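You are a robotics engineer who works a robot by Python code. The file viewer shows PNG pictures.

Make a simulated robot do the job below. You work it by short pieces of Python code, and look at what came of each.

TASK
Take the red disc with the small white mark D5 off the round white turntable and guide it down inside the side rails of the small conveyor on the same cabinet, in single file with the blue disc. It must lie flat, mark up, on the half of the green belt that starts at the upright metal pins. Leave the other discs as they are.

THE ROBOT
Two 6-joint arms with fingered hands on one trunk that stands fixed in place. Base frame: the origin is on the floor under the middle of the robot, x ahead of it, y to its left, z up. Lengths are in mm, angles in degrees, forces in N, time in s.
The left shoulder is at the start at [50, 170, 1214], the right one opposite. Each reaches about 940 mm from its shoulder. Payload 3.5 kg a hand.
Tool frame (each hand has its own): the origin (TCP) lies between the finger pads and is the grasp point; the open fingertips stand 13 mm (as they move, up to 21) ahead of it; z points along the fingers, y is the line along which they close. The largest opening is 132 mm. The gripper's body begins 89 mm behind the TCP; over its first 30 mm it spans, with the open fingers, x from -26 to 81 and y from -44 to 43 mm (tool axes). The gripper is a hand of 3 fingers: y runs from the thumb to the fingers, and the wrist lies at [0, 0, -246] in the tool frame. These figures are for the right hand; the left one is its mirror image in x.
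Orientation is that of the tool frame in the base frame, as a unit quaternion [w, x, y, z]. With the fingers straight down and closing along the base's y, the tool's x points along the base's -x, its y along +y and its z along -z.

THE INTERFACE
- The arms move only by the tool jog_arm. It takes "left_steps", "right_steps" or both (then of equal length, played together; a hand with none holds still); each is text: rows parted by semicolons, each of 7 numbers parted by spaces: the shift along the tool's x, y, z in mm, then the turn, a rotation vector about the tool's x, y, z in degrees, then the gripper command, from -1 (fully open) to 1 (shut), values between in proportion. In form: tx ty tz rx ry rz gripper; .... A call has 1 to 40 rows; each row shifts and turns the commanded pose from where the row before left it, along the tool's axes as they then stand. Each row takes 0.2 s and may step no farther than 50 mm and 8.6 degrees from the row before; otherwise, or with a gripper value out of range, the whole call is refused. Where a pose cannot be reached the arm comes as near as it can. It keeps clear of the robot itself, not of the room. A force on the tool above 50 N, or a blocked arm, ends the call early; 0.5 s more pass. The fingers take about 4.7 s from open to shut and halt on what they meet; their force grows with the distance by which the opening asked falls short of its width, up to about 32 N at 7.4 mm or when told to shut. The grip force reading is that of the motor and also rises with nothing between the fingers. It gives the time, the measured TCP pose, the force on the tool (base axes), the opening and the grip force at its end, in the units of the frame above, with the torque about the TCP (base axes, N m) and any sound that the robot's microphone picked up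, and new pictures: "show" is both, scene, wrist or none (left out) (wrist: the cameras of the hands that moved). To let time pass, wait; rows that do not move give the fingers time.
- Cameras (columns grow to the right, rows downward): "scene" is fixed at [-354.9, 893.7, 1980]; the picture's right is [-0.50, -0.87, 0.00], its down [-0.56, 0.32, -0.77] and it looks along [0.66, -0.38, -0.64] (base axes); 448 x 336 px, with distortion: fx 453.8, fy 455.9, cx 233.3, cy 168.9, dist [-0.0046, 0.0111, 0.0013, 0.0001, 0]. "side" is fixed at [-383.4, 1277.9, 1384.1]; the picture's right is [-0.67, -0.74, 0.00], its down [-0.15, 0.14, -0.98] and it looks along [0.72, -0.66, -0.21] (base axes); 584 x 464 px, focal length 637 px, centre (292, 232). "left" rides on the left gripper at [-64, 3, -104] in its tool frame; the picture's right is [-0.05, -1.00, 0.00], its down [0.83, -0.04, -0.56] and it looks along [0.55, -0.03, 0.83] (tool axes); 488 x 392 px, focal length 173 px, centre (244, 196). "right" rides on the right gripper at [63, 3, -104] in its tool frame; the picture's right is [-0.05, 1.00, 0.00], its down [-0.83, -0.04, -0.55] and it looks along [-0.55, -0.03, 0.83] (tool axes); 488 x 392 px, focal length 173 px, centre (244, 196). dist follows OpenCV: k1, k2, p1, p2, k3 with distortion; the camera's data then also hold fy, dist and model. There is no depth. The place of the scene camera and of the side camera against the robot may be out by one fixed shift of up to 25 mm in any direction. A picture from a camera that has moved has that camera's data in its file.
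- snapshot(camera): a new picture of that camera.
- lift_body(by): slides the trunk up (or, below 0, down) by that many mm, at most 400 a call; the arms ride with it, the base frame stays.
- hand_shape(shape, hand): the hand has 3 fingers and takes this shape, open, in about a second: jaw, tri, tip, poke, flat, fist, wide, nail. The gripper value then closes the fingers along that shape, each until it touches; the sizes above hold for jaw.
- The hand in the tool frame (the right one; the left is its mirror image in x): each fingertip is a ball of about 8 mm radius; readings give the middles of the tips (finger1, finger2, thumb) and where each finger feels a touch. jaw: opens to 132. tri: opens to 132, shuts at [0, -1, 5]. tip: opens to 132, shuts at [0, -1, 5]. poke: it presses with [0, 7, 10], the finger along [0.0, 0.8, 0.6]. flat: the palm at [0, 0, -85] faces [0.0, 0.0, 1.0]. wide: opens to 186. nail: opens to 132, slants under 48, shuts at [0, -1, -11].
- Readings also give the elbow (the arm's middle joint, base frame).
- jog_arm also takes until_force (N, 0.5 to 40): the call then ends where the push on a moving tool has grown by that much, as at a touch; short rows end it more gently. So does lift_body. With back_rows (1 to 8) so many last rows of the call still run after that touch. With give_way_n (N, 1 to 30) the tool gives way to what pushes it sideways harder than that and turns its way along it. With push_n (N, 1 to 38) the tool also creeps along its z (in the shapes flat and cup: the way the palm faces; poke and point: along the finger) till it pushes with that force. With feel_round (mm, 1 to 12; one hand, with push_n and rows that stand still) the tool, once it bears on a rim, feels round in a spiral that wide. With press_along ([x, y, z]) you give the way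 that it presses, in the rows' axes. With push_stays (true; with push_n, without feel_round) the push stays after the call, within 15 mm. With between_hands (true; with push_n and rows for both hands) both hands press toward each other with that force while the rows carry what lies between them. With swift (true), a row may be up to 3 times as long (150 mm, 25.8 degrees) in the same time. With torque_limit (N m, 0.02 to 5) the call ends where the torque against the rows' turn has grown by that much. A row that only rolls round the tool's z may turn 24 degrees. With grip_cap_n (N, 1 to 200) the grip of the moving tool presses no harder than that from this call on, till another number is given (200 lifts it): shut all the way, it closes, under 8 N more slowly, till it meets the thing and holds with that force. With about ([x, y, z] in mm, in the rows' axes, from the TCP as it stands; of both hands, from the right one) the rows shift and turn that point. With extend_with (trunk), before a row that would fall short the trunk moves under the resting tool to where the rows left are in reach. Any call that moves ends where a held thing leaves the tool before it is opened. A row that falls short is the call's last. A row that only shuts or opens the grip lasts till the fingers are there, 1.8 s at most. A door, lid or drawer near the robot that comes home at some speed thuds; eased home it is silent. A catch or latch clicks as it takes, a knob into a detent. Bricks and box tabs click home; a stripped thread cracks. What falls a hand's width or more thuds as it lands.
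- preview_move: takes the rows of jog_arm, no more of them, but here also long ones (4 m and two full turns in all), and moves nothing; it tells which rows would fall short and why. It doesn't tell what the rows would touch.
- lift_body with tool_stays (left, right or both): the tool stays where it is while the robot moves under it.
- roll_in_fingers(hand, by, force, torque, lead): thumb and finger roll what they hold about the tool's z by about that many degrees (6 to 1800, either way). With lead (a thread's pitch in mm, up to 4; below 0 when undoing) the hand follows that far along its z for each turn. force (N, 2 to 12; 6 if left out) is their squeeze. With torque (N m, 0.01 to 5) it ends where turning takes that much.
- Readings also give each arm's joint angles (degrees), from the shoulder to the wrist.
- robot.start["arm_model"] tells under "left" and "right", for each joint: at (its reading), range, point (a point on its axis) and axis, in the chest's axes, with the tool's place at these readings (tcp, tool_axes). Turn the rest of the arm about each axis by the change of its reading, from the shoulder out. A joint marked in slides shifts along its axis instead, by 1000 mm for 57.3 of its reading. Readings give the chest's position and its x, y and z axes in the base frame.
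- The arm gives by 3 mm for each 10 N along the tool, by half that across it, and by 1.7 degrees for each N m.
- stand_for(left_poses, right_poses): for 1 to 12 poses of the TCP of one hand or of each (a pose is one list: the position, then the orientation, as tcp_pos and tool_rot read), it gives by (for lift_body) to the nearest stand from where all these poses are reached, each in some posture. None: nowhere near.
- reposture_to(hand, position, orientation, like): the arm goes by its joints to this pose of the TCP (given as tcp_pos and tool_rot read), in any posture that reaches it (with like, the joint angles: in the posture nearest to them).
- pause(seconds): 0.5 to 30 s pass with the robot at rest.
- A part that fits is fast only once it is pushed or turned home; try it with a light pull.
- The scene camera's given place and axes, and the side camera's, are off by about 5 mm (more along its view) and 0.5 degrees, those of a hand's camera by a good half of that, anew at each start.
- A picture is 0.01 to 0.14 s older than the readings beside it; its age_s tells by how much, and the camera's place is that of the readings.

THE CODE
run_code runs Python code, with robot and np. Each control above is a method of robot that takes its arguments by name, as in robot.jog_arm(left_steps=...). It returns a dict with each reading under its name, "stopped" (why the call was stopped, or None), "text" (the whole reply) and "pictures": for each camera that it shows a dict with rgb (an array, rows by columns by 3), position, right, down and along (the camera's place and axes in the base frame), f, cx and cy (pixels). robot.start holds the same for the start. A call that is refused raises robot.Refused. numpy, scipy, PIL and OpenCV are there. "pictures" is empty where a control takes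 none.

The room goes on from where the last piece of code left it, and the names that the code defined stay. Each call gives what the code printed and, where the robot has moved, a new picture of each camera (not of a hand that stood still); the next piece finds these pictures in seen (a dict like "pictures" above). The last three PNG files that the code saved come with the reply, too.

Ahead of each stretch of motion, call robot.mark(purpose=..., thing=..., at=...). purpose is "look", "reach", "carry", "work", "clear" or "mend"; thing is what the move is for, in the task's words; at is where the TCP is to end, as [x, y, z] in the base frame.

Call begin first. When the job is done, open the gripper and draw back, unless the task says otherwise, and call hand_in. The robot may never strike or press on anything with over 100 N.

Request:
begin()

```text
The code runs in /workdir/runs/start0.
t: 0.0
left_tcp_pos: [562.5, 170.0, 1118.5]
left_tool_rot: [0.0, -0.001, 1.0, 0.0]
left_force: [0.7, 0.4, 0.0]
left_wrist_torque: [0.0, 0.01, -0.01]
left_grip_width: 132.0
left_gripper_force: 0.0
left_shape: jaw
left_fingertips: [[-12.2, 73.0, 5.0], [11.3, 74.4, 5.1], [0.5, -75.1, 3.9]]
left_joint angles: [0.0, 106.5, 0.0, 6.5, 0.0, -106.5, 90.0]
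left_elbow: [468.3, 168.6, 1334.1]
right_tcp_pos: [631.1, 16.7, 1256.2]
right_tool_rot: [0.001, 0.001, 1.0, 0.0]
right_force: [-0.2, 0.1, -0.2]
right_wrist_torque: [0.01, 0.0, -0.01]
right_grip_width: 132.0
right_gripper_force: 0.0
right_shape: jaw
right_fingertips: [[12.0, 74.0, 5.2], [-12.3, 73.7, 5.3], [0.1, -75.5, 3.9]]
right_joint angles: [-17.7, 115.4, 0.0, 14.6, 0.1, -115.2, -72.2]
right_elbow: [543.5, -11.6, 1459.2]
trunk travel left (down, up): [-699.0, 11.0]
chest position: [-0.2, -1.1, 1214.1]
chest axes: [[1.0, -0.0002, -0.0002], [0.0002, 1.0, -0.0002], [0.0002, 0.0002, 1.0]]
at 0 s; pictures: scene, right, left, side
```

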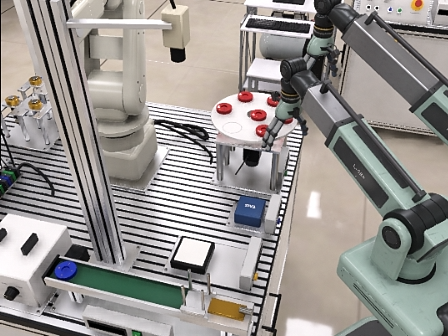

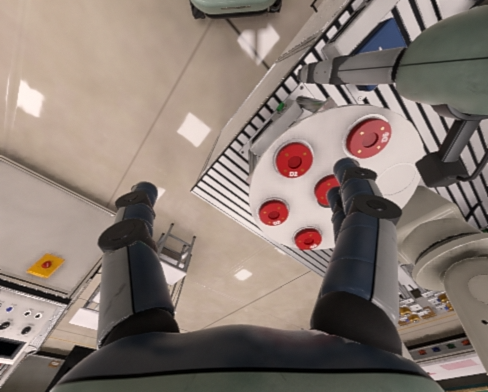

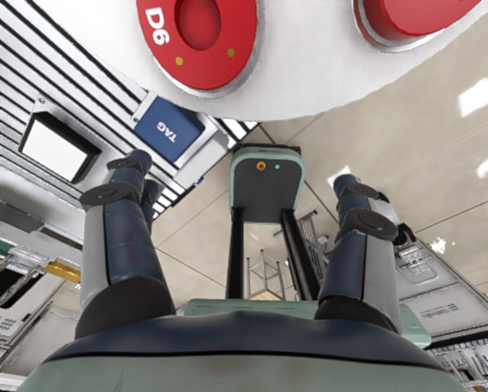

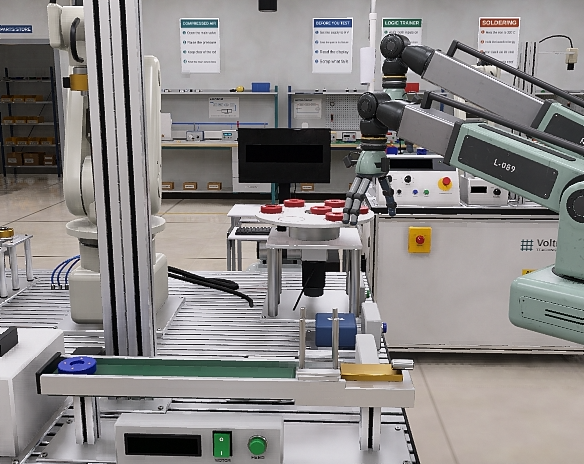

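```python
from PIL import Image
import cv2, json
P=robot.start['pictures']
for k,v in P.items():
    print(k,{a:(b if a!='rgb' else b.shape) for a,b in v.items()})
print({k:v for k,v in robot.start.items() if k not in('pictures','text')})
def crop(p,box,s,name):
    im=Image.fromarray(p['rgb']).crop(box)
    im=im.resize((im.width*s,im.height*s),Image.LANCZOS); im.save(name)
crop(P['right'],(230,90,430,270),6,'a.png')
crop(P['scene'],(195,70,315,170),8,'b.png')
crop(P['side'],(240,170,400,260),7,'c.png')
```

```text
scene {'position': array([-354.9,  893.7, 1980. ]), 'right': array([-0.4965, -0.8681,  0.    ]), 'down': array([-0.5587,  0.3195, -0.7654]), 'along': array([ 0.6644, -0.38  , -0.6436]), 'f': 453.8, 'cx': 233.3, 'cy': 168.9, 'fy': 455.9, 'dist': array([-0.0046,  0.0111,  0.0013,  0.0001,  0.    ]), 'model': 'radial', 'age_s': 0.109, 'rgb': (336, 448, 3)}
right {'position': array([ 568.6,   19.7, 1358.8]), 'right': array([0.0538, 0.9986, 0.003 ]), 'down': array([ 0.8279, -0.0463,  0.559 ]), 'along': array([ 0.5583, -0.0276, -0.8292]), 'f': 172.6, 'cx': 244.0, 'cy': 196.0, 'age_s': 0.122, 'rgb': (392, 488, 3)}
left {'position': array([ 626.9,  173.8, 1221.9]), 'right': array([ 0.0523, -0.9987,  0.0016]), 'down': array([-0.8304, -0.0426,  0.5555]), 'along': array([-0.5546, -0.0303, -0.8315]), 'f': 172.6, 'cx': 244.0, 'cy': 196.0, 'age_s': 0.134, 'rgb': (392, 488, 3)}
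side {'position': array([-383.4, 1277.9, 1384.1]), 'right': array([-0.6745, -0.7383,  0.    ]), 'down': array([-0.1539,  0.1406, -0.978 ]), 'along': array([ 0.7221, -0.6596, -0.2084]), 'f': 637.4, 'cx': 292.0, 'cy': 232.0, 'age_s': 0.125, 'rgb': (464, 584, 3)}
{'stopped': None, 't': 0.0, 'left_tcp_pos': [562.5, 170.0, 1118.5], 'left_tool_rot': [0.0, -0.001, 1.0, 0.0], 'left_force': [0.7, 0.4, 0.0], 'left_wrist_torque': [0.0, 0.01, -0.01], 'left_grip_width': 132.0, 'left_gripper_force': 0.0, 'left_shape': 'jaw', 'left_fingertips': [[-12.2, 73.0, 5.0], [11.3, 74.4, 5.1], [0.5, -75.1, 3.9]], 'left_joint angles': [0.0, 106.5, 0.0, 6.5, 0.0, -106.5, 90.0], 'left_elbow': [468.3, 168.6, 1334.1], 'right_tcp_pos': [631.1, 16.7, 1256.2], 'right_tool_rot': [0.001, 0.001, 1.0, 0.0], 'right_force': [-0.2, 0.1, -0.2], 'right_wrist_torque': [0.01, 0.0, -0.01], 'right_grip_width': 132.0, 'right_gripper_force': 0.0, 'right_shape': 'jaw', 'right_fingertips': [[12.0, 74.0, 5.2], [-12.3, 73.7, 5.3], [0.1, -75.5, 3.9]], 'right_joint angles': [-17.7, 115.4, 0.0, 14.6, 0.1, -115.2, -72.2], 'right_elbow': [543.5, -11.6, 1459.2], 'trunk travel left (down, up)': [-699.0, 11.0], 'chest position': [-0.2, -1.1, 1214.1], 'chest axes': [[1.0, -0.0002, -0.0002], [0.0002, 1.0, -0.0002], [0.0002, 0.0002, 1.0]], 'arm_model': {'left': {'at': [-0.01, 106.52, 0.01, 6.5, -0.02, -106.5, 90.01], 'range': [[-107.0, 107.0], [38.0, 138.0], [0.0, 0.0], [0.0, 16.0], [-164.0, 164.0], [-115.0, 115.0], [-172.0, 172.0]], 'point': [[49.8, 169.8, -129.2], [49.7, 169.7, 0.8], [337.3, 169.7, 86.1], [465.3, 169.6, 124.1], [465.3, 169.6, 124.1], [561.2, 169.6, 152.5], [561.2, 169.7, 87.5]], 'axis': [[-0.0002, -0.0002, 1.0], [-0.0001, -1.0, -0.0002], [0.0, 0.0, 0.0], [0.9587, -0.0002, 0.2845], [-0.9587, 0.0002, -0.2845], [-0.0001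, -1.0, -0.0005], [-0.0004, -0.0005, 1.0]], 'slides': [False, False, False, True, False, False, False], 'tcp': [561.3, 169.7, -93.8], 'tool_axes': [[-1.0, -0.0001, -0.0004], [-0.0001, 1.0, 0.0005], [0.0004, 0.0005, -1.0]]}, 'right': {'at': [-17.73, 115.38, 0.0, 14.58, 0.06, -115.17, -72.18], 'range': [[-107.0, 107.0], [38.0, 138.0], [0.0, 0.0], [0.0, 16.0], [-164.0, 164.0], [-115.0, 115.0], [-172.0, 172.0]], 'point': [[49.8, -170.2, -129.3], [49.7, -170.3, 0.7], [307.9, -87.8, 129.4], [544.1, -12.2, 247.1], [544.1, -12.2, 247.1], [630.1, 15.3, 290.0], [630.4, 15.4, 225.0]], 'axis': [[0.0002, 0.0002, -1.0], [0.3046, -0.9525, -0.0001], [0.0, 0.0, 0.0], [0.8605, 0.2751, 0.4289], [0.8605, 0.2751, 0.4289], [0.305, -0.9524, -0.0011], [0.0035, 0.0023, -1.0]], 'slides': [False, False, False, True, False, False, False], 'tcp': [631.0, 15.8, 43.7], 'tool_axes': [[-1.0, 0.0011, -0.0035], [0.0011, 1.0, 0.0023], [0.0035, 0.0023, -1.0]]}}}
at 0 s; pictures: a.png, b.png, c.png
```

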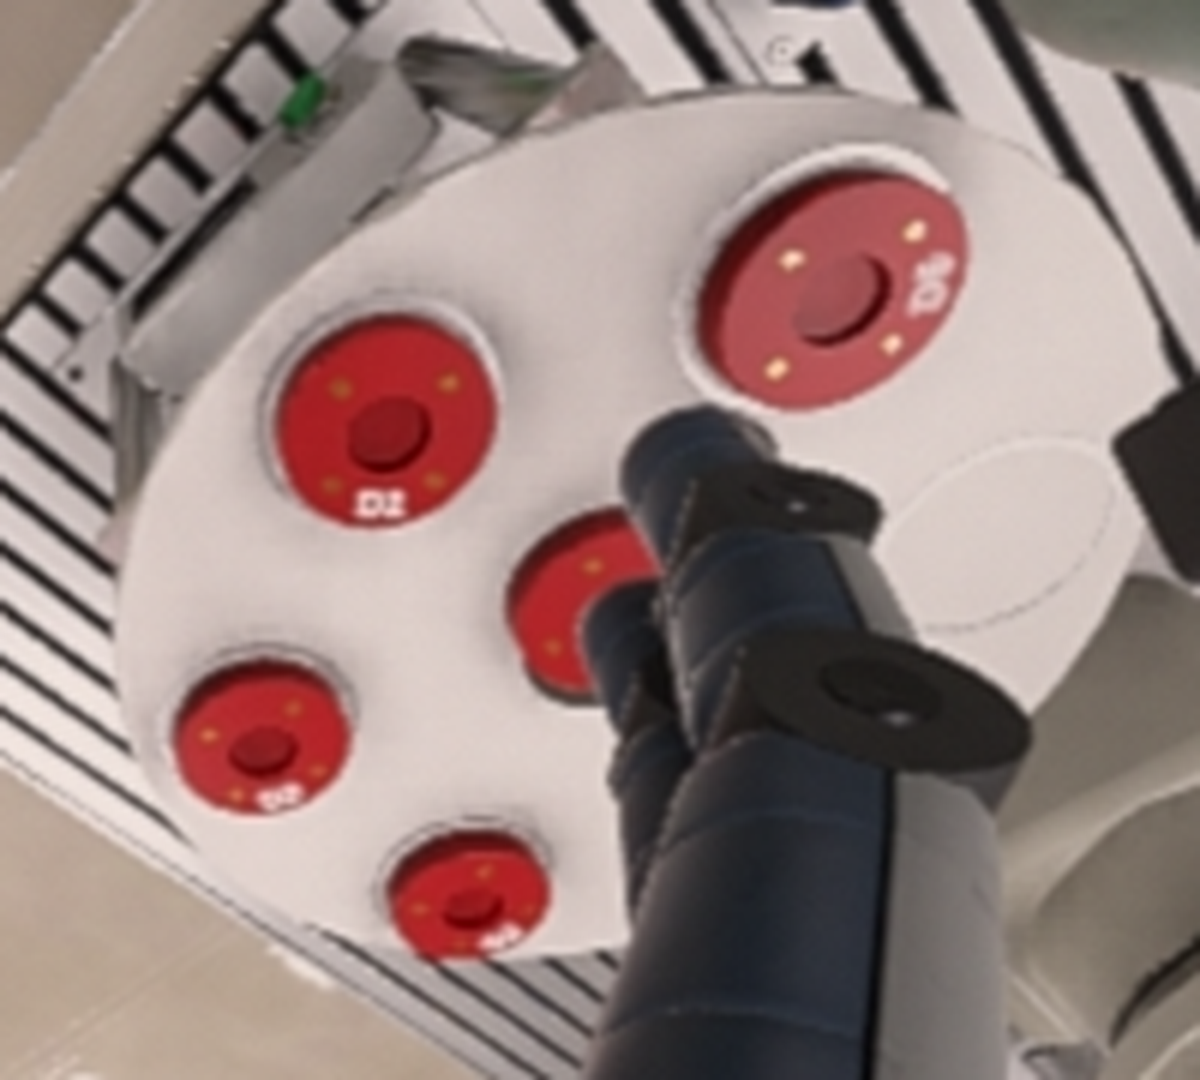

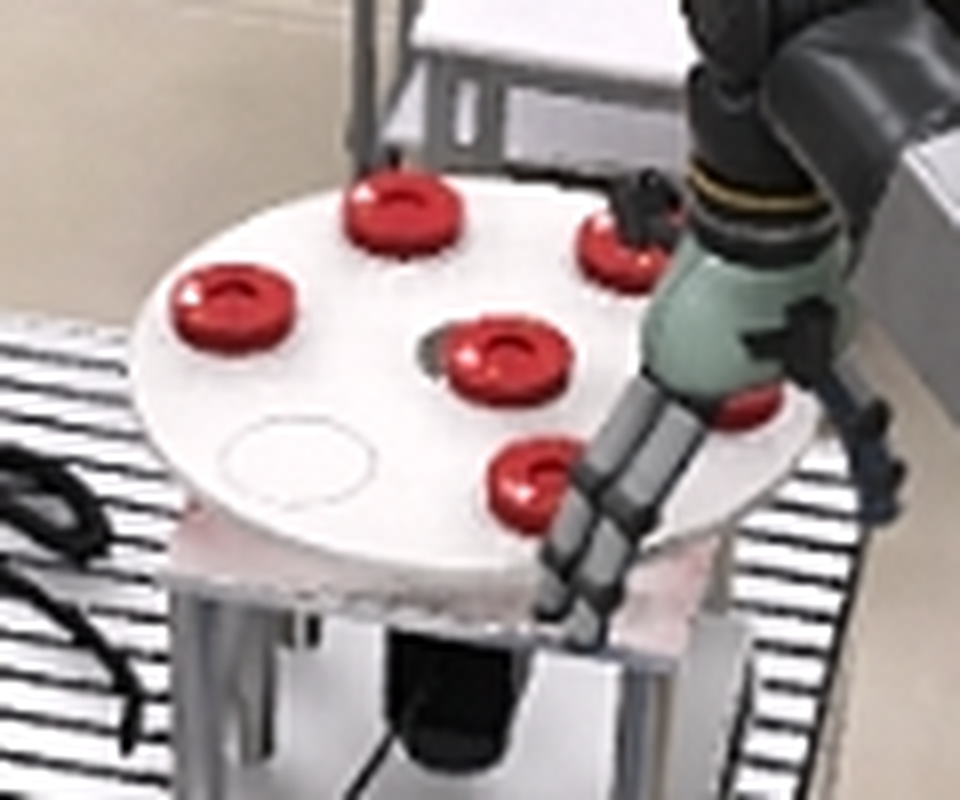

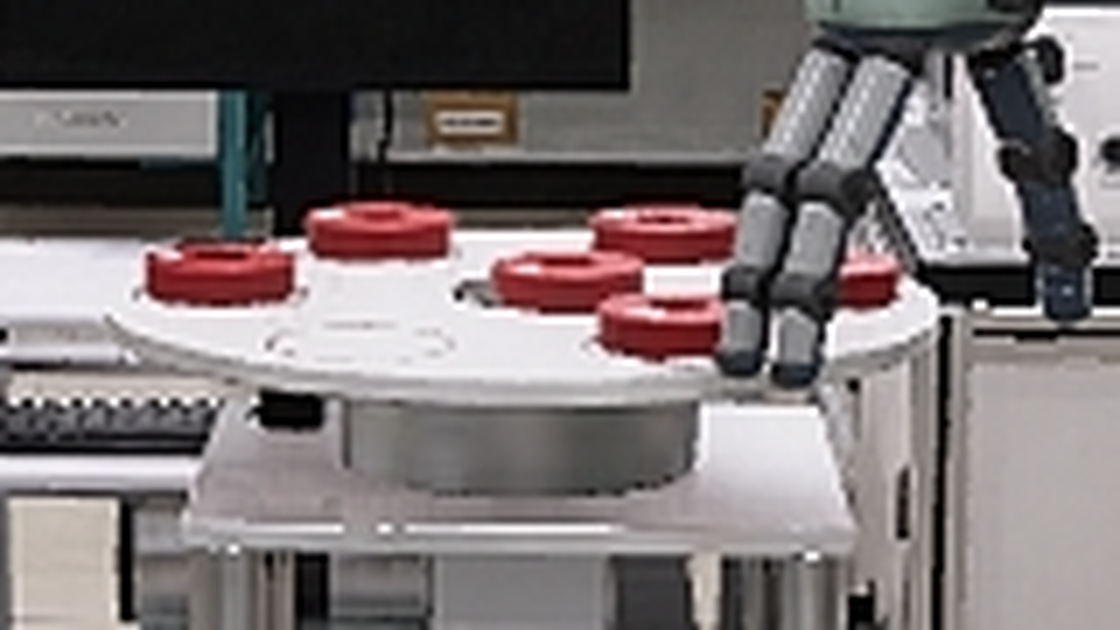

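```python
def ray(p,u,v):
    fy=p.get('fy',p['f'])
    x=(u-p['cx'])/p['f']; y=(v-p['cy'])/fy
    if 'dist' in p:
        K=np.array([[p['f'],0,p['cx']],[0,fy,p['cy']],[0,0,1]])
        x,y=cv2.undistortPoints(np.array([[[u,v]]],float),K,np.array(p['dist'],float))[0,0]
    d=np.array(p['along'])+x*np.array(p['right'])+y*np.array(p['down'])
    return np.array(p['position'],float),d/np.linalg.norm(d)
def proj(p,X):
    X=np.asarray(X,float)-p['position']
    z=X@p['along']; x=X@p['right']/z; y=X@p['down']/z
    if 'dist' in p:
        k1,k2,p1,p2,k3=p['dist']; r2=x*x+y*y; k=1+k1*r2+k2*r2*r2
        x,y=x*k+2*p1*x*y+p2*(r2+2*x*x), y*k+p1*(r2+2*y*y)+2*p2*x*y
    return np.stack([p['cx']+p['f']*x,p['cy']+p.get('fy',p['f'])*y],-1)
def tri(obs):
    A=np.zeros((3,3));b=np.zeros(3);R=[]
    for p,u,v in obs:
        o,d=ray(p,u,v);M=np.eye(3)-np.outer(d,d);A+=M;b+=M@o;R.append((o,M))
    X=np.linalg.solve(A,b)
    return X.round(1),[round(float(np.linalg.norm(M@(X-o))),1) for o,M in R]
def onz(p,u,v,z):
    o,d=ray(p,u,v);return (o+d*(z-o[2])/d[2]).round(1)
S,Sd,Rc,Lc=P['scene'],P['side'],P['right'],P['left']
def c(box,s,u,v): return box[0]+u/s-0.5, box[1]+v/s-0.5
bs=(195,70);bd=(240,170);br=(230,90)
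D={'A':[(S,*c(bs,8,233,297)),(Sd,*c(bd,7,221,255))],
'B':[(S,*c(bs,8,403,202)),(Sd,*c(bd,7,380,215)),(Rc,*c(br,6,470,905))],
'C':[(S,*c(bs,8,635,238)),(Sd,*c(bd,7,665,220)),(Rc,*c(br,6,263,748))],
'mid':[(S,*c(bs,8,510,350)),(Sd,*c(bd,7,567,266))],
'D6':[(S,*c(bs,8,550,475)),(Sd,*c(bd,7,677,307)),(Rc,*c(br,6,843,298))]}
for k,o in D.items(): print(k,tri(o))
print(tri([(Rc,*c(br,6,843,298)),(Lc,198,18)]))
crop(S,(30,230,280,336),5,'a.png')
crop(Sd,(20,290,430,464),3,'b.png')
crop(Lc,(0,0,488,392),2,'c.png')
```

```text
A (array([ 843.5,  239.5, 1113.3]), [8.0, 8.0])
B (array([ 862. ,  140.6, 1114.8]), [12.8, 5.8, 7.5])
C (array([ 784.4,   64.9, 1114.8]), [12.8, 6.6, 6.4])
mid (array([ 750.2,  154.1, 1110.9]), [7.7, 7.7])
D6 (array([ 651.9,  195.8, 1114.9]), [10.7, 5.9, 5.0])
(array([ 649.3,  196.3, 1109.6]), [0.6, 0.6])
at 0 s; pictures: a.png, b.png, c.png
```

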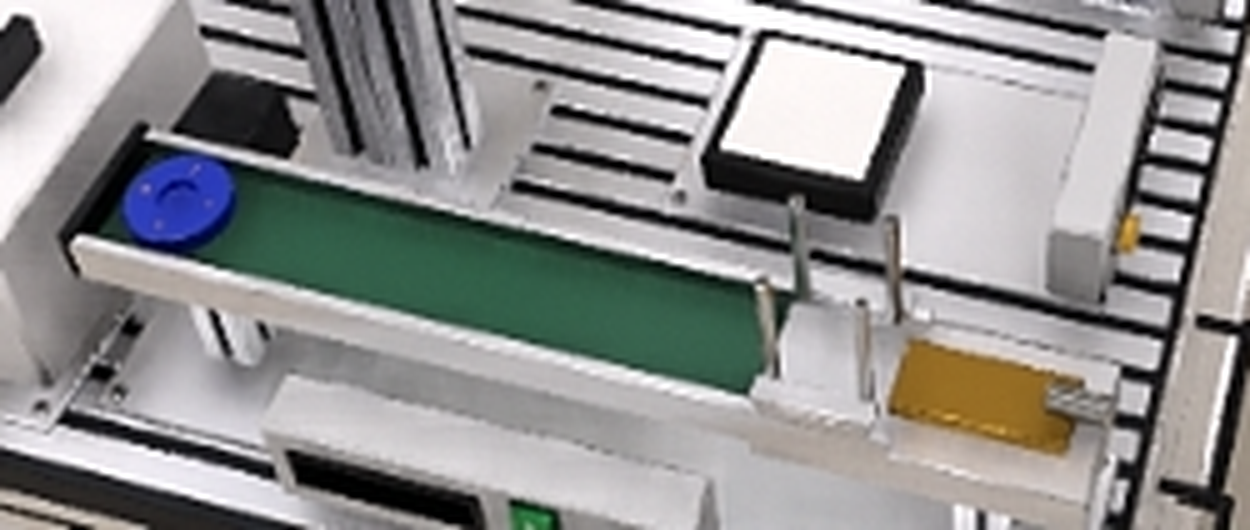

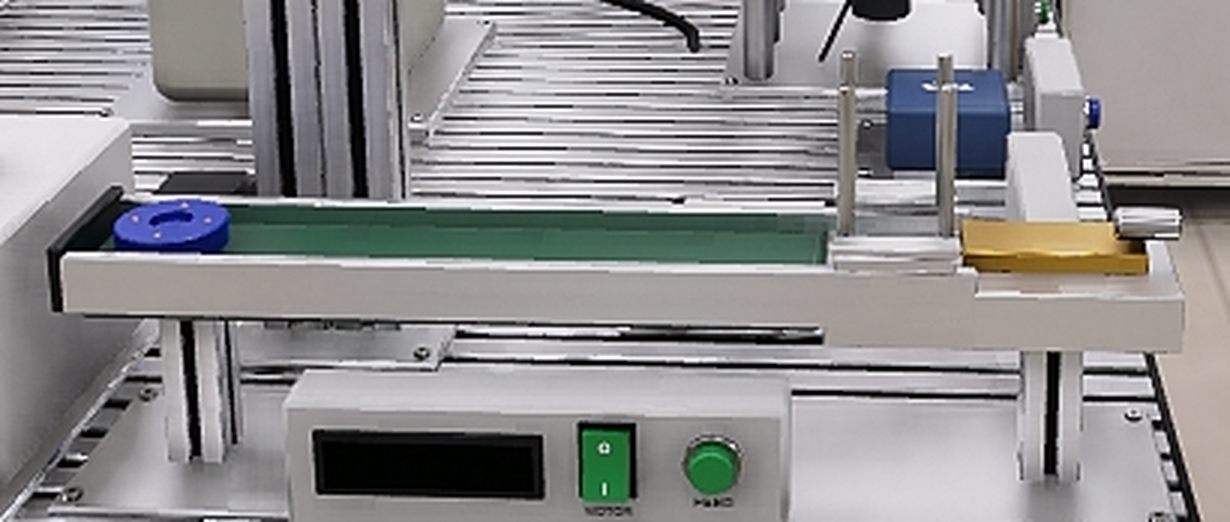

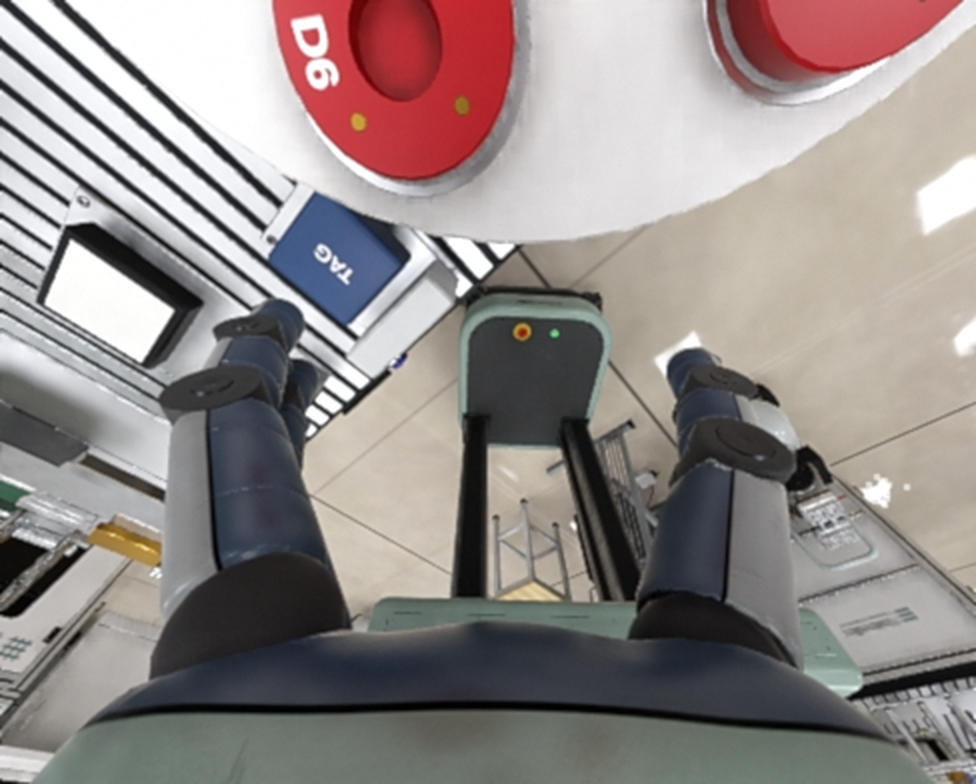

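```python
from scipy.spatial.transform import Rotation as Rot
def Rq(q): return Rot.from_quat([q[1],q[2],q[3],q[0]]).as_matrix()
def qR(R):
    q=Rot.from_matrix(R).as_quat(); return [q[3],q[0],q[1],q[2]]
bs2=(30,230);bd2=(20,290)
C={'blue':[(S,*c(bs2,5,180,195)),(Sd,*c(bd2,3,171,215))],
'pin1':[(S,*c(bs2,5,765,284)),(Sd,*c(bd2,3,846,91))],
'pin2':[(S,*c(bs2,5,797,200)),(Sd,*c(bd2,3,849,55))],
'pin3':[(S,*c(bs2,5,862,304)),(Sd,*c(bd2,3,948,92))],
'pin4':[(S,*c(bs2,5,891,219)),(Sd,*c(bd2,3,945,57))]}
for k,o in C.items(): print(k,tri(o))
st=robot.start
for h in('left','right'):
    R=Rq(st[h+'_tool_rot']);T=np.array(st[h+'_tcp_pos'])
    for f in st[h+'_fingertips']:
        X=T+R@f
        print(h,X.round(1),((proj(S,X)+.5-bs)*8).round(),((proj(Sd,X)+.5-bd)*7).round(),proj(Rc,X).round(1))
for n,(u,v) in {'D6':(843,298),'D2':(388,430),'C':(263,748),'B':(470,905)}.items():
    print(n,onz(Rc,*c(br,6,u,v),1110))
ims=[robot.snapshot(camera='right') for i in range(12)]
print(ims[0].keys(), ims[-1].get('t'))
```

```text
blue (array([533.3, 902.7, 982.4]), [5.7, 5.7])
pin1 (array([ 266.5,  672.5, 1065.4]), [5.7, 5.7])
pin2 (array([ 301.4,  638.3, 1067.5]), [6.3, 6.3])
pin3 (array([ 232.4,  637.2, 1065.7]), [6.5, 6.5])
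pin4 (array([ 267.9,  603. , 1066.9]), [6.9, 6.9])
left [ 574.6  243.  1113.5] [574. 631.] [735. 349.] [435.6  73.3]
left [ 551.1  244.4 1113.4] [604. 665.] [787. 361.] [449.   46.8]
left [ 562.2   94.9 1114.6] [898. 534.] [1060.  296.] [308.9  68.6]
right [ 619.3   90.7 1251. ] [855. 173.] [ 949. -118.] [353.4 163.8]
right [ 643.6   90.4 1250.9] [819. 145.] [ 896. -122.] [343.1 194. ]
right [ 630.9  -58.8 1252.3] [1135.   64.] [1190. -147.] [140.1 190. ]
D6 [ 648.6  196.  1110. ]
D2 [ 676.2   91.6 1110. ]
C [ 780.1   64.1 1110. ]
B [ 856.1  139.6 1110. ]
dict_keys(['stopped', 'text', 'taken', 'pictures']) None
at 0 s; pictures: none, as the robot has not moved
```

```python
def avg(cam,n=12):
    L=[robot.snapshot(camera=cam)['pictures'][cam] for i in range(n)]
    p=dict(L[-1]); A=np.array([l['rgb'] for l in L],float); p['rgbf']=A.mean(0); p['rgb']=A.mean(0).round().astype(np.uint8); p['sd']=A.std(0).mean(); return p
def rect(p,cx,cy,z,half,s,ang=0,interp=cv2.INTER_LANCZOS4,halfy=None):
    # top view; picture right = dir(ang-90), picture up = dir(ang)
    hy=halfy or half
    a=np.radians(ang); up=np.array([np.cos(a),np.sin(a),0]); rt=np.array([np.sin(a),-np.cos(a),0])
    U,V=np.meshgrid((np.arange(int(2*half*s))+.5)/s-half,(np.arange(int(2*hy*s))+.5)/s-hy)
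    X=np.array([cx,cy,z])+U[...,None]*rt-V[...,None]*up
    uv=proj(p,X).astype(np.float32)
    return cv2.remap(p['rgb'],uv[...,0],uv[...,1],interp)
Ra=avg('right');Sa=avg('scene');Da=avg('side');print(Ra['sd'],Sa['sd'],Da['sd'])
row=[rect(Ra,x,y,1110,32,5,a) for x,y,a in[(648.6,196,270),(676.2,91.6,180),(780.1,64.1,200),(856.1,139.6,220)]]
Image.fromarray(np.hstack(row)).save('a.png')
crop(Ra,(255,195,330,255),14,'b.png')
crop(Sa,(0,0,448,336),3,'c.png')
```

```text
3.9325889252199824 0.7283098733633306 0.7127588843179072
at 0 s; pictures: a.png, b.png, c.png
```

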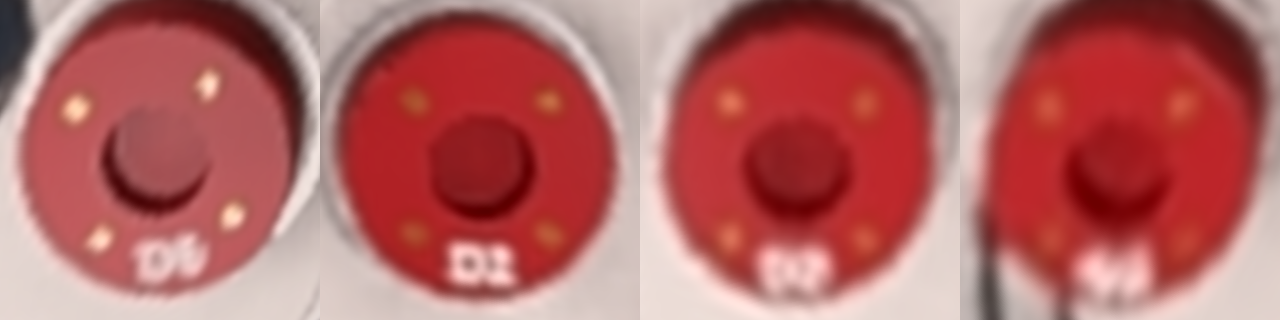

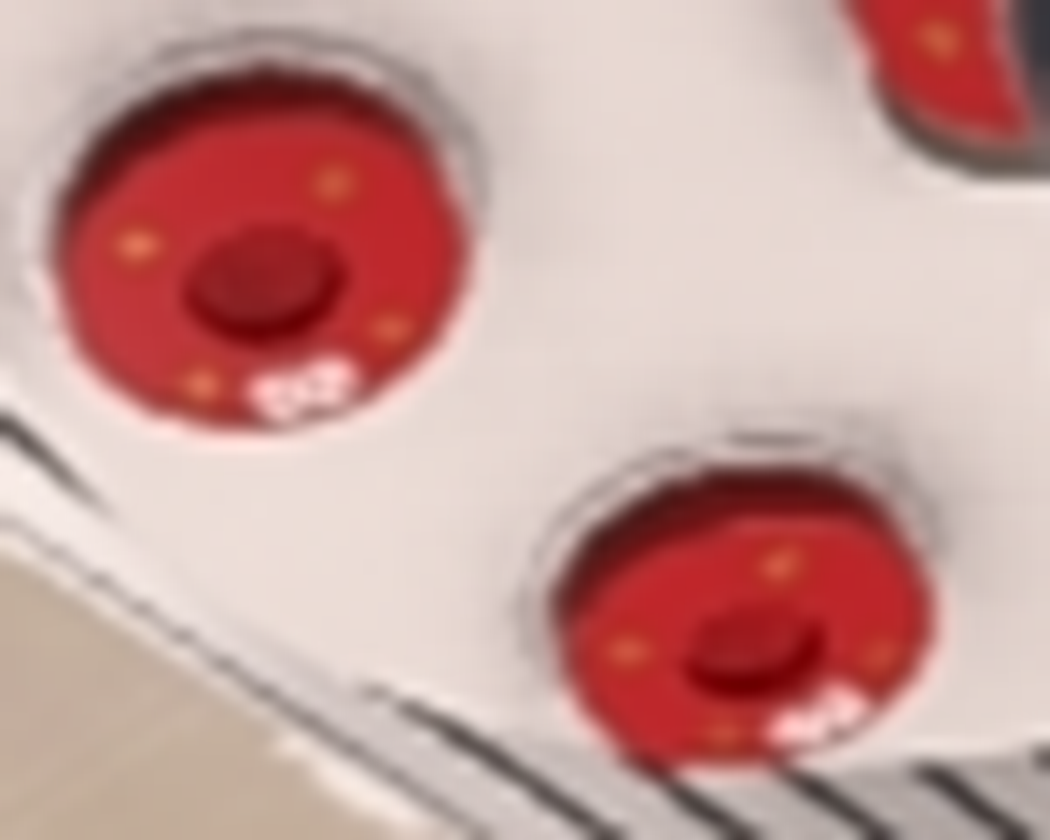

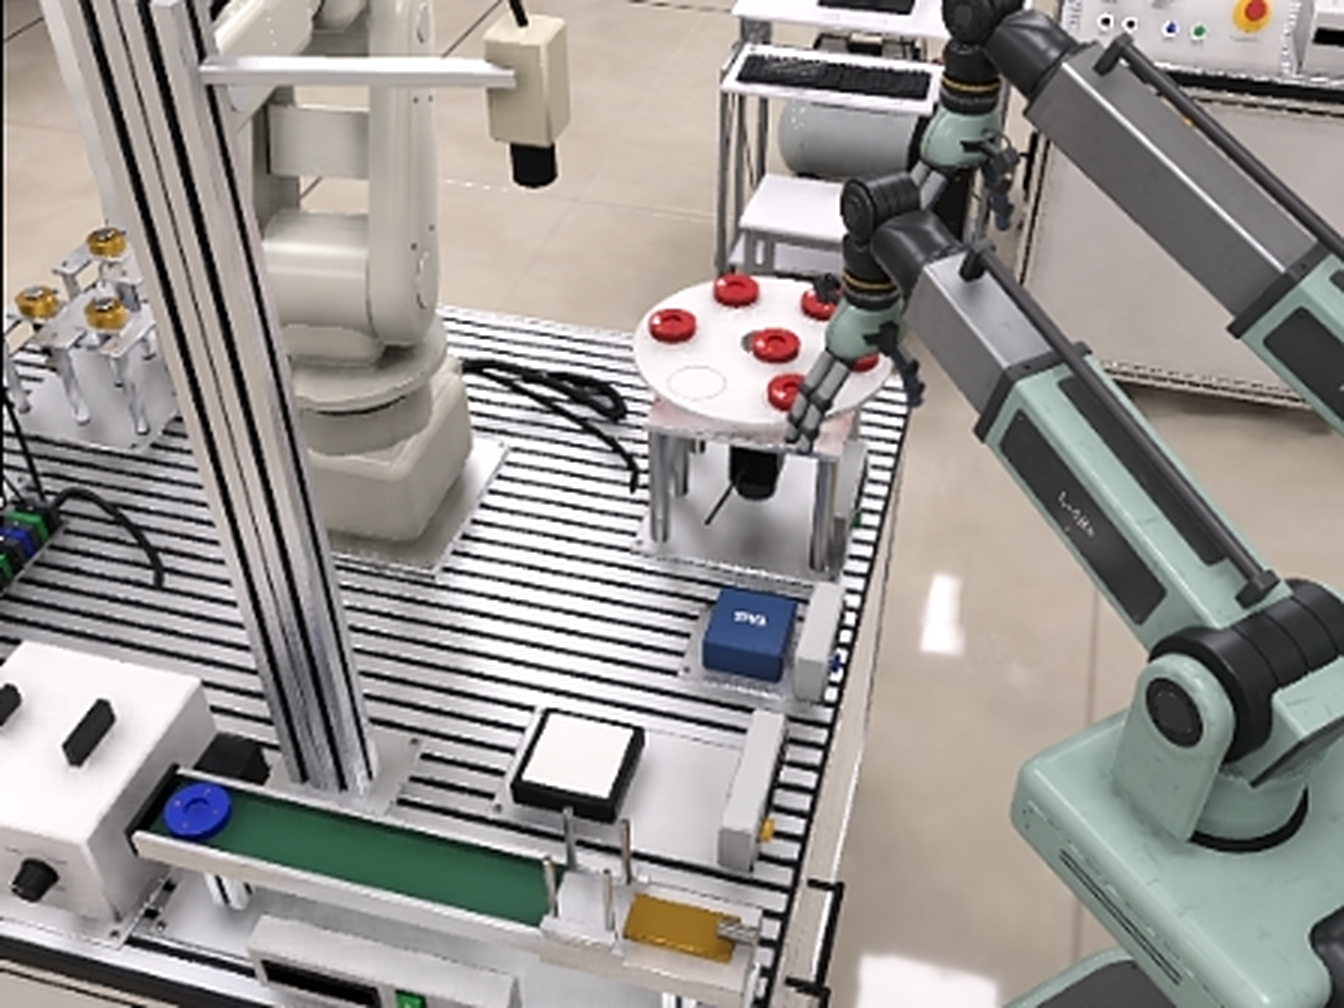

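```python
from scipy.optimize import least_squares
known=[([856.1,139.6,1110],D['B'][0][1:],D['B'][1][1:]),([780.1,64.1,1110],D['C'][0][1:],D['C'][1][1:]),([649,196.1,1110],D['D6'][0][1:],D['D6'][1][1:]),
([574.6,243,1113.5],c(bs,8,553,603),c(bd,7,739,357)),([551.1,244.4,1113.4],c(bs,8,587,635),c(bd,7,792,370)),([562.2,94.9,1114.6],c(bs,8,877,507),c(bd,7,1064,302))]
def shifted(p,d):
    q=dict(p);q['position']=p['position']+d[:3]
    if len(d)>3:
        R=Rot.from_rotvec(np.radians(d[3:6])).as_matrix()
        for k in('right','down','along'):q[k]=R@p[k]
    return q
cal=[]
for i,p in((1,Sa),(2,Da)):
    f=lambda d:np.concatenate([(proj(shifted(p,d),k[0])-k[i])/0.5 for k in known]+[d[:3]/14,d[3:]/0.35])
    r=least_squares(f,np.zeros(6));print(r.x.round(2),r.fun.round(1));cal.append(r.x)
S2,D2=shifted(Sa,cal[0]),shifted(Da,cal[1])
def t2(a,b): return tri([(S2,*a),(D2,*b)])
for k,o in list(C.items())+list(D.items()): print(k,t2(o[0][1:],o[1][1:]))
print('lens',t2((177.5,59),(267,10)))
print('pole base',[onz(S2,u/3,v/3,900) for u,v in[(290,780),(365,793),(378,770)]], 'plate',onz(S2,578/3,755/3,925))
print('mid by right',onz(Ra,*c(br,6,593,567),1110),onz(Ra,*c(br,6,553,648),1110))
R0=Rq([0,0,1,0])
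for lean in(0,2,3,4,6):
    R=Rot.from_euler('y',-lean,degrees=True).as_matrix()@R0
    print(lean,R[:,2].round(2),robot.stand_for(left_poses=[[746,153,1115]+qR(R)])['text'])
crop(Da,(0,0,584,464),2,'a.png')
```

```text
[ 7.6  -5.08 -8.12  0.06  0.47 -0.3 ] [ 0.4  1.1  0.7  0.6 -0.2  0.2 -0.1 -0.5 -1.1 -0.1  0.5 -1.   0.5 -0.4
 -0.6  0.2  1.3 -0.9]
[ 7.410e+00 -3.410e+00  1.047e+01  6.000e-02  5.400e-01  1.000e-02] [ 0.6  0.6 -0.2  0.3 -1.1  1.8  0.3 -0.8 -0.  -1.1  0.4 -0.6  0.5 -0.2
  0.7  0.2  1.5  0. ]
blue (array([523.2, 898.9, 985.3]), [1.3, 1.3])
pin1 (array([ 259. ,  672.7, 1070.6]), [0.6, 0.6])
pin2 (array([ 293.3,  639. , 1072.3]), [0.2, 0.2])
pin3 (array([ 225.3,  638. , 1071.3]), [0.2, 0.2])
pin4 (array([ 260. ,  604.3, 1072.2]), [0.5, 0.5])
A (array([ 827.8,  244.3, 1111.4]), [0.3, 0.3])
B (array([ 858.7,  138.7, 1110.6]), [0.2, 0.2])
C (array([ 780.2,   64.8, 1110.9]), [0.8, 0.8])
mid (array([ 734.7,  161. , 1110.3]), [0.5, 0.5])
D6 (array([ 645.8,  197.9, 1113. ]), [0.1, 0.1])
lens (array([ 476.2,  550.1, 1524.9]), [3.1, 3.1])
pole base [array([582. , 811.5, 900. ]), array([530.2, 753. , 900. ]), array([550.6, 732.4, 900. ])] plate [449.8 560.7 925. ]
mid by right [ 719.9  152.8 1110. ] [ 746.9  147.1 1110. ]
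0 [ 0.  0. -1.] by: None
2 [ 0.03  0.   -1.  ] by: None
3 [ 0.05  0.   -1.  ] by: None
4 [ 0.07  0.   -1.  ] by: None
6 [ 0.1   0.   -0.99] by: None
at 0 s; pictures: scene, side, a.png
```

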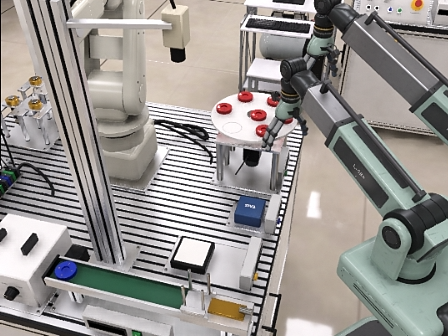

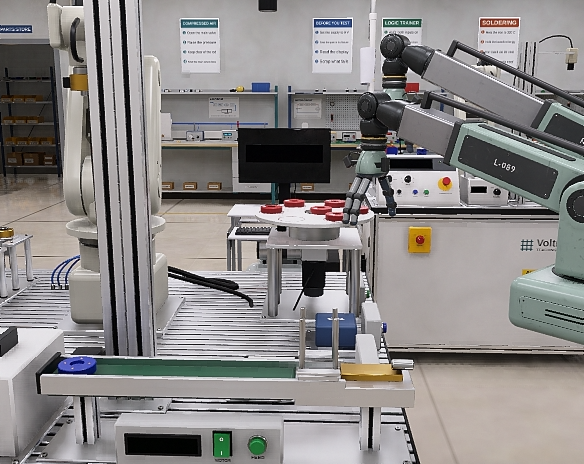

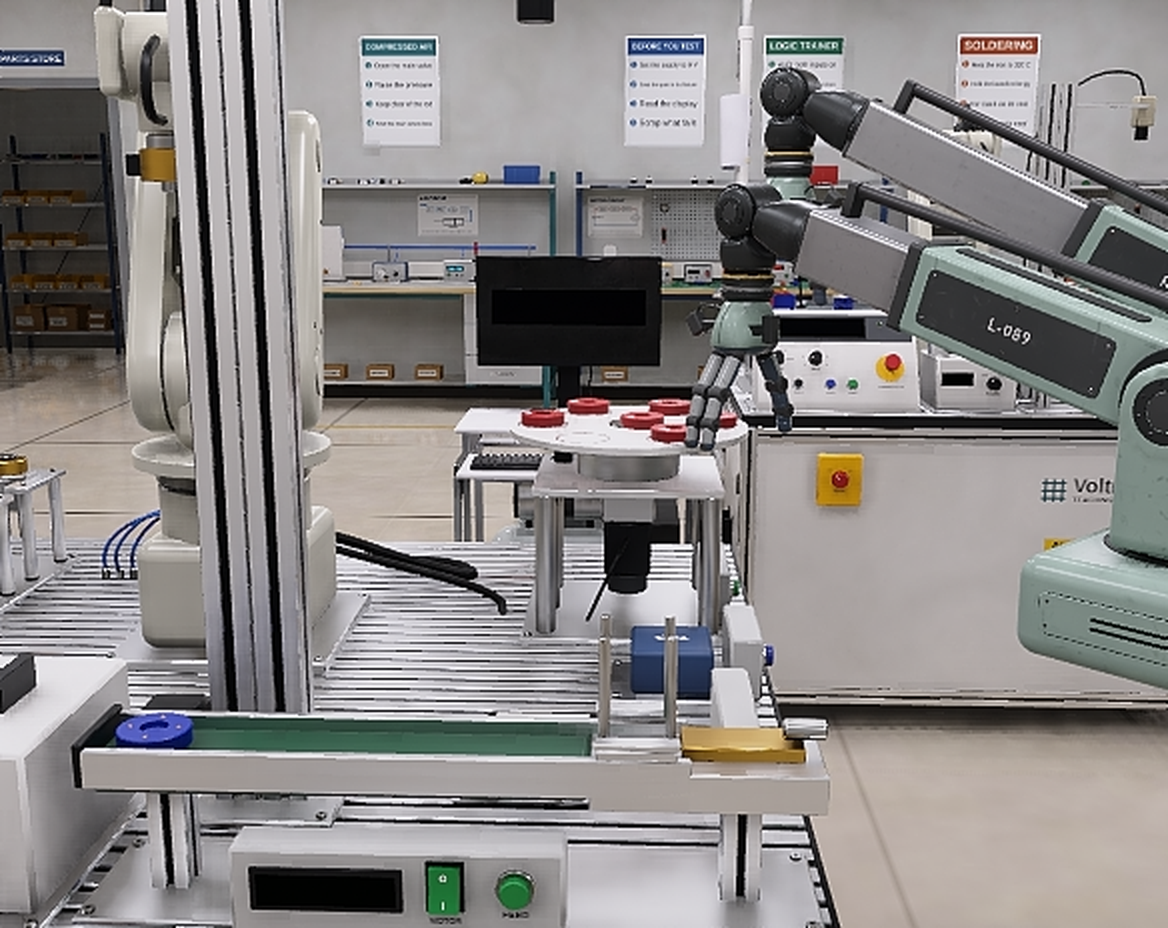

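```python
def Rt(yaw=0,lean=0): return Rot.from_euler('z',yaw,degrees=True).as_matrix()@Rot.from_euler('y',-lean,degrees=True).as_matrix()@R0
cur={'p':np.array(st['left_tcp_pos']),'R':Rq(st['left_tool_rot'])}
def rows(poses,p=None,R=None):
    p=cur['p'] if p is None else p; R=cur['R'] if R is None else R; out=[]
    for q,Q,g in poses:
        t=R.T@(np.array(q,float)-p); r=np.degrees(Rot.from_matrix(R.T@Q).as_rotvec())
        out.append(' '.join('%.3f'%v for v in [*t,*r,g])); p=np.array(q,float);R=Q
    return '; '.join(out)
for z in(1112,1160,1180):
  for lean in(0,2,4,6,8):
    print(z,lean,robot.preview_move(left_steps=rows([([736,162,z],Rt(0,lean),-0.2)]))['text'].replace('\n',' | '))
```

```text
1112 0 left hand would fall short: row 1 (row 1: joint 3 at its end (1 is at the shoulder); short by 4.0 mm and 0.0 degrees; no clear posture reaches the last pose from here; it does with the tool turned by [0.0, -15.0, 0.0] degrees about the base axes; with extend_with the robot looks for a place from which the rows are in reach) | left fingertips at the last pose, as now bent (base frame): [[747.0, 236.0, 1108.0], [723.0, 236.0, 1108.0], [735.0, 87.0, 1109.0]]
1112 2 every row is in reach | left fingertips at the last pose, as now bent (base frame): [[747.0, 236.0, 1108.0], [723.0, 236.0, 1107.0], [735.0, 87.0, 1109.0]]
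1112 4 every row is in reach | left fingertips at the last pose, as now bent (base frame): [[747.0, 236.0, 1109.0], [724.0, 236.0, 1107.0], [735.0, 87.0, 1109.0]]
1112 6 every row is in reach | left fingertips at the last pose, as now bent (base frame): [[748.0, 236.0, 1109.0], [724.0, 236.0, 1107.0], [735.0, 87.0, 1109.0]]
1112 8 every row is in reach | left fingertips at the last pose, as now bent (base frame): [[748.0, 236.0, 1110.0], [724.0, 236.0, 1106.0], [735.0, 87.0, 1109.0]]
1160 0 left hand would fall short: row 1 (row 1: joint 3 at its end (1 is at the shoulder); short by 15.0 mm and 0.0 degrees; no clear posture reaches the last pose from here; it does with the tool turned by [0.0, -30.0, 0.0] degrees about the base axes; with extend_with the robot looks for a place from which the rows are in reach) | left fingertips at the last pose, as now bent (base frame): [[747.0, 236.0, 1156.0], [723.0, 236.0, 1156.0], [735.0, 87.0, 1157.0]]
1160 2 left hand would fall short: row 1 (row 1: joint 3 at its end (1 is at the shoulder); short by 7.0 mm and 0.0 degrees; no clear posture reaches the last pose from here; it does with the tool turned by [0.0, -15.0, 0.0] degrees about the base axes; with extend_with the robot looks for a place from which the rows are in reach) | left fingertips at the last pose, as now bent (base frame): [[747.0, 236.0, 1156.0], [723.0, 236.0, 1155.0], [735.0, 87.0, 1157.0]]
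1160 4 every row is in reach | left fingertips at the last pose, as now bent (base frame): [[747.0, 236.0, 1157.0], [724.0, 236.0, 1155.0], [735.0, 87.0, 1157.0]]
1160 6 every row is in reach | left fingertips at the last pose, as now bent (base frame): [[748.0, 236.0, 1157.0], [724.0, 236.0, 1155.0], [735.0, 87.0, 1157.0]]
1160 8 every row is in reach | left fingertips at the last pose, as now bent (base frame): [[748.0, 236.0, 1158.0], [724.0, 236.0, 1154.0], [735.0, 87.0, 1157.0]]
1180 0 left hand would fall short: row 1 (row 1: joint 3 at its end (1 is at the shoulder); short by 21.0 mm and 0.0 degrees; no clear posture reaches the last pose from here; it does with the tool turned by [0.0, -30.0, 0.0] degrees about the base axes; with extend_with the robot looks for a place from which the rows are in reach) | left fingertips at the last pose, as now bent (base frame): [[747.0, 236.0, 1176.0], [723.0, 236.0, 1176.0], [735.0, 87.0, 1177.0]]
1180 2 left hand would fall short: row 1 (row 1: joint 3 at its end (1 is at the shoulder); short by 13.0 mm and 0.0 degrees; no clear posture reaches the last pose from here; it does with the tool turned by [0.0, -15.0, 0.0] degrees about the base axes; with extend_with the robot looks for a place from which the rows are in reach) | left fingertips at the last pose, as now bent (base frame): [[747.0, 236.0, 1176.0], [723.0, 236.0, 1175.0], [735.0, 87.0, 1177.0]]
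1180 4 left hand would fall short: row 1 (row 1: joint 3 at its end (1 is at the shoulder); short by 4.0 mm and 0.0 degrees; no clear posture reaches the last pose from here; it does with the tool turned by [0.0, -15.0, 0.0] degrees about the base axes; with extend_with the robot looks for a place from which the rows are in reach) | left fingertips at the last pose, as now bent (base frame): [[747.0, 236.0, 1177.0], [724.0, 236.0, 1175.0], [735.0, 87.0, 1177.0]]
1180 6 every row is in reach | left fingertips at the last pose, as now bent (base frame): [[748.0, 236.0, 1177.0], [724.0, 236.0, 1175.0], [735.0, 87.0, 1177.0]]
1180 8 every row is in reach | left fingertips at the last pose, as now bent (base frame): [[748.0, 236.0, 1178.0], [724.0, 236.0, 1174.0], [735.0, 87.0, 1177.0]]
at 0 s; pictures: scene, side
```

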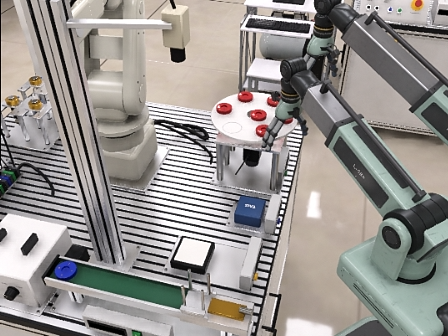

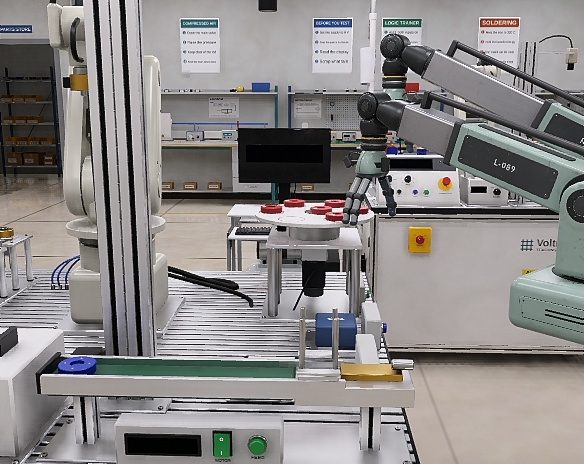

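```python
from scipy.spatial.transform import Slerp
from math import comb
def gw(w): return 1-2*w/132
def bez(ctrl,R1,g,n,p=None,R=None,rspan=(0,1)):
    p=cur['p'] if p is None else p; R=cur['R'] if R is None else R
    Pt=np.array([p]+list(ctrl),float);m=len(Pt)-1
    tt=np.linspace(0,1,400);B=sum(comb(m,i)*(tt**i*(1-tt)**(m-i))[:,None]*Pt[i] for i in range(m+1))
    s=np.r_[0,np.cumsum(np.linalg.norm(np.diff(B,axis=0),axis=1))];s/=s[-1]
    sl=Slerp([0,1],Rot.from_matrix([R,R1]));out=[]
    for k in range(1,n+1):
        u=k/n;e=0.25*u+0.75*(3*u*u-2*u**3)
        q=np.array([np.interp(e,s,B[:,j]) for j in range(3)])
        out.append((q,sl(np.clip((e-rspan[0])/(rspan[1]-rspan[0]),0,1)).as_matrix(),g))
    return out
def go(poses,**kw):
    r=robot.jog_arm(left_steps=rows(poses),**kw)
    if r['stopped']: cur['p']=np.array(r['left_tcp_pos']);cur['R']=Rq(r['left_tool_rot'])
    else: cur['p']=np.array(poses[-1][0],float);cur['R']=poses[-1][1]
    print(r['text']);return r
path=bez([[570,170,1168],[640,168,1166],[730,163,1155]],Rt(0,3),gw(78),10)
print([q.round().tolist() for q,_,_ in path])
pv=robot.preview_move(left_steps=rows(path))['text'];print(pv)
if 'every row' in pv:
    robot.mark(purpose='reach',thing='red disc with the mark D5',at=[730,163,1155])
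    r=go(path)
```

```text
[[565.0, 170.0, 1127.0], [572.0, 170.0, 1140.0], [589.0, 169.0, 1152.0], [611.0, 169.0, 1159.0], [637.0, 168.0, 1161.0], [662.0, 166.0, 1161.0], [686.0, 165.0, 1160.0], [706.0, 164.0, 1158.0], [721.0, 163.0, 1156.0], [730.0, 163.0, 1155.0]]
every row is in reach
left fingertips at the last pose, as now bent (base frame): [[741.0, 237.0, 1152.0], [717.0, 237.0, 1150.0], [729.0, 88.0, 1152.0]]
t: 3.1
left_tcp_pos: [728.0, 162.3, 1155.9]
left_tool_rot: [0.024, 0.0, 1.0, 0.001]
left_force: [0.1, -0.4, -0.4]
left_wrist_torque: [0.0, 0.02, 0.0]
left_grip_width: 77.0
left_gripper_force: 0.0
left_shape: jaw
left_fingertips: [[-12.4, 47.7, 4.7], [11.6, 47.0, 5.6], [-0.3, -47.3, 4.3]]
left_joint angles: [-0.7, 105.9, 0.0, 15.6, -0.1, -103.0, 90.7]
left_elbow: [619.5, 163.7, 1375.6]
right_tcp_pos: [631.6, 16.9, 1256.3]
right_tool_rot: [0.001, 0.001, 1.0, 0.0]
right_force: [0.8, 0.6, -0.1]
right_wrist_torque: [-0.01, 0.01, 0.0]
right_grip_width: 132.0
right_gripper_force: 0.1
right_shape: jaw
right_fingertips: [[12.0, 74.0, 5.2], [-12.3, 73.7, 5.3], [0.1, -75.5, 3.9]]
right_joint angles: [-17.7, 115.4, 0.0, 14.6, 0.1, -115.2, -72.2]
right_elbow: [545.7, -11.3, 1460.6]
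left joints allow a turn about the tool's z of: [260.0, -80.0]
trunk travel left (down, up): [-699.0, 11.0]
chest position: [0.0, -1.1, 1214.1]
chest axes: [[1.0, 0.0, -0.0004], [0.0, 1.0, -0.0002], [0.0004, 0.0002, 1.0]]
at 3 s; pictures: scene, left, side
```

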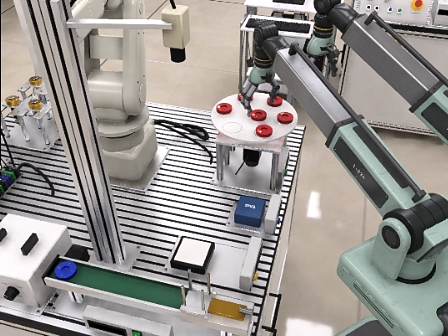

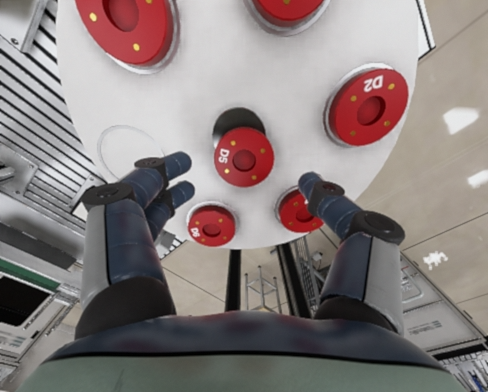

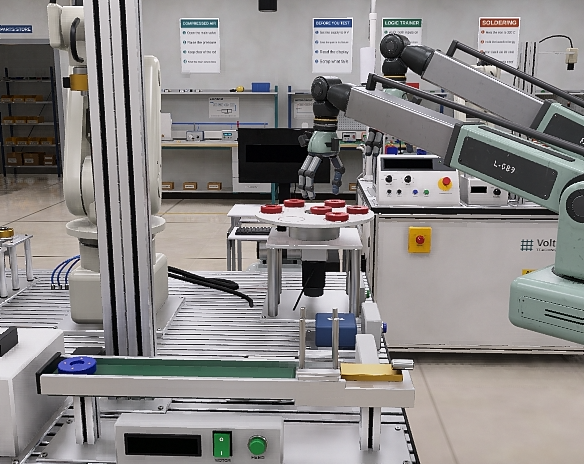

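```python
L1=avg('left',8);R1=avg('right',8);D1=avg('side',4);S1=avg('scene',4)
print(L1['position'],L1['along'])
crop(L1,(175,95,335,255),7,'a.png')
Image.fromarray(np.hstack([rect(L1,736,162,1110,60,5),rect(R1,736,162,1110,60,5)])).save('b.png')
crop(D1,(250,185,380,235),10,'c.png')
```

```text
[ 788.2  166.8 1261.9] [-0.5121 -0.0291 -0.8584]
at 3 s; pictures: a.png, b.png, c.png
```

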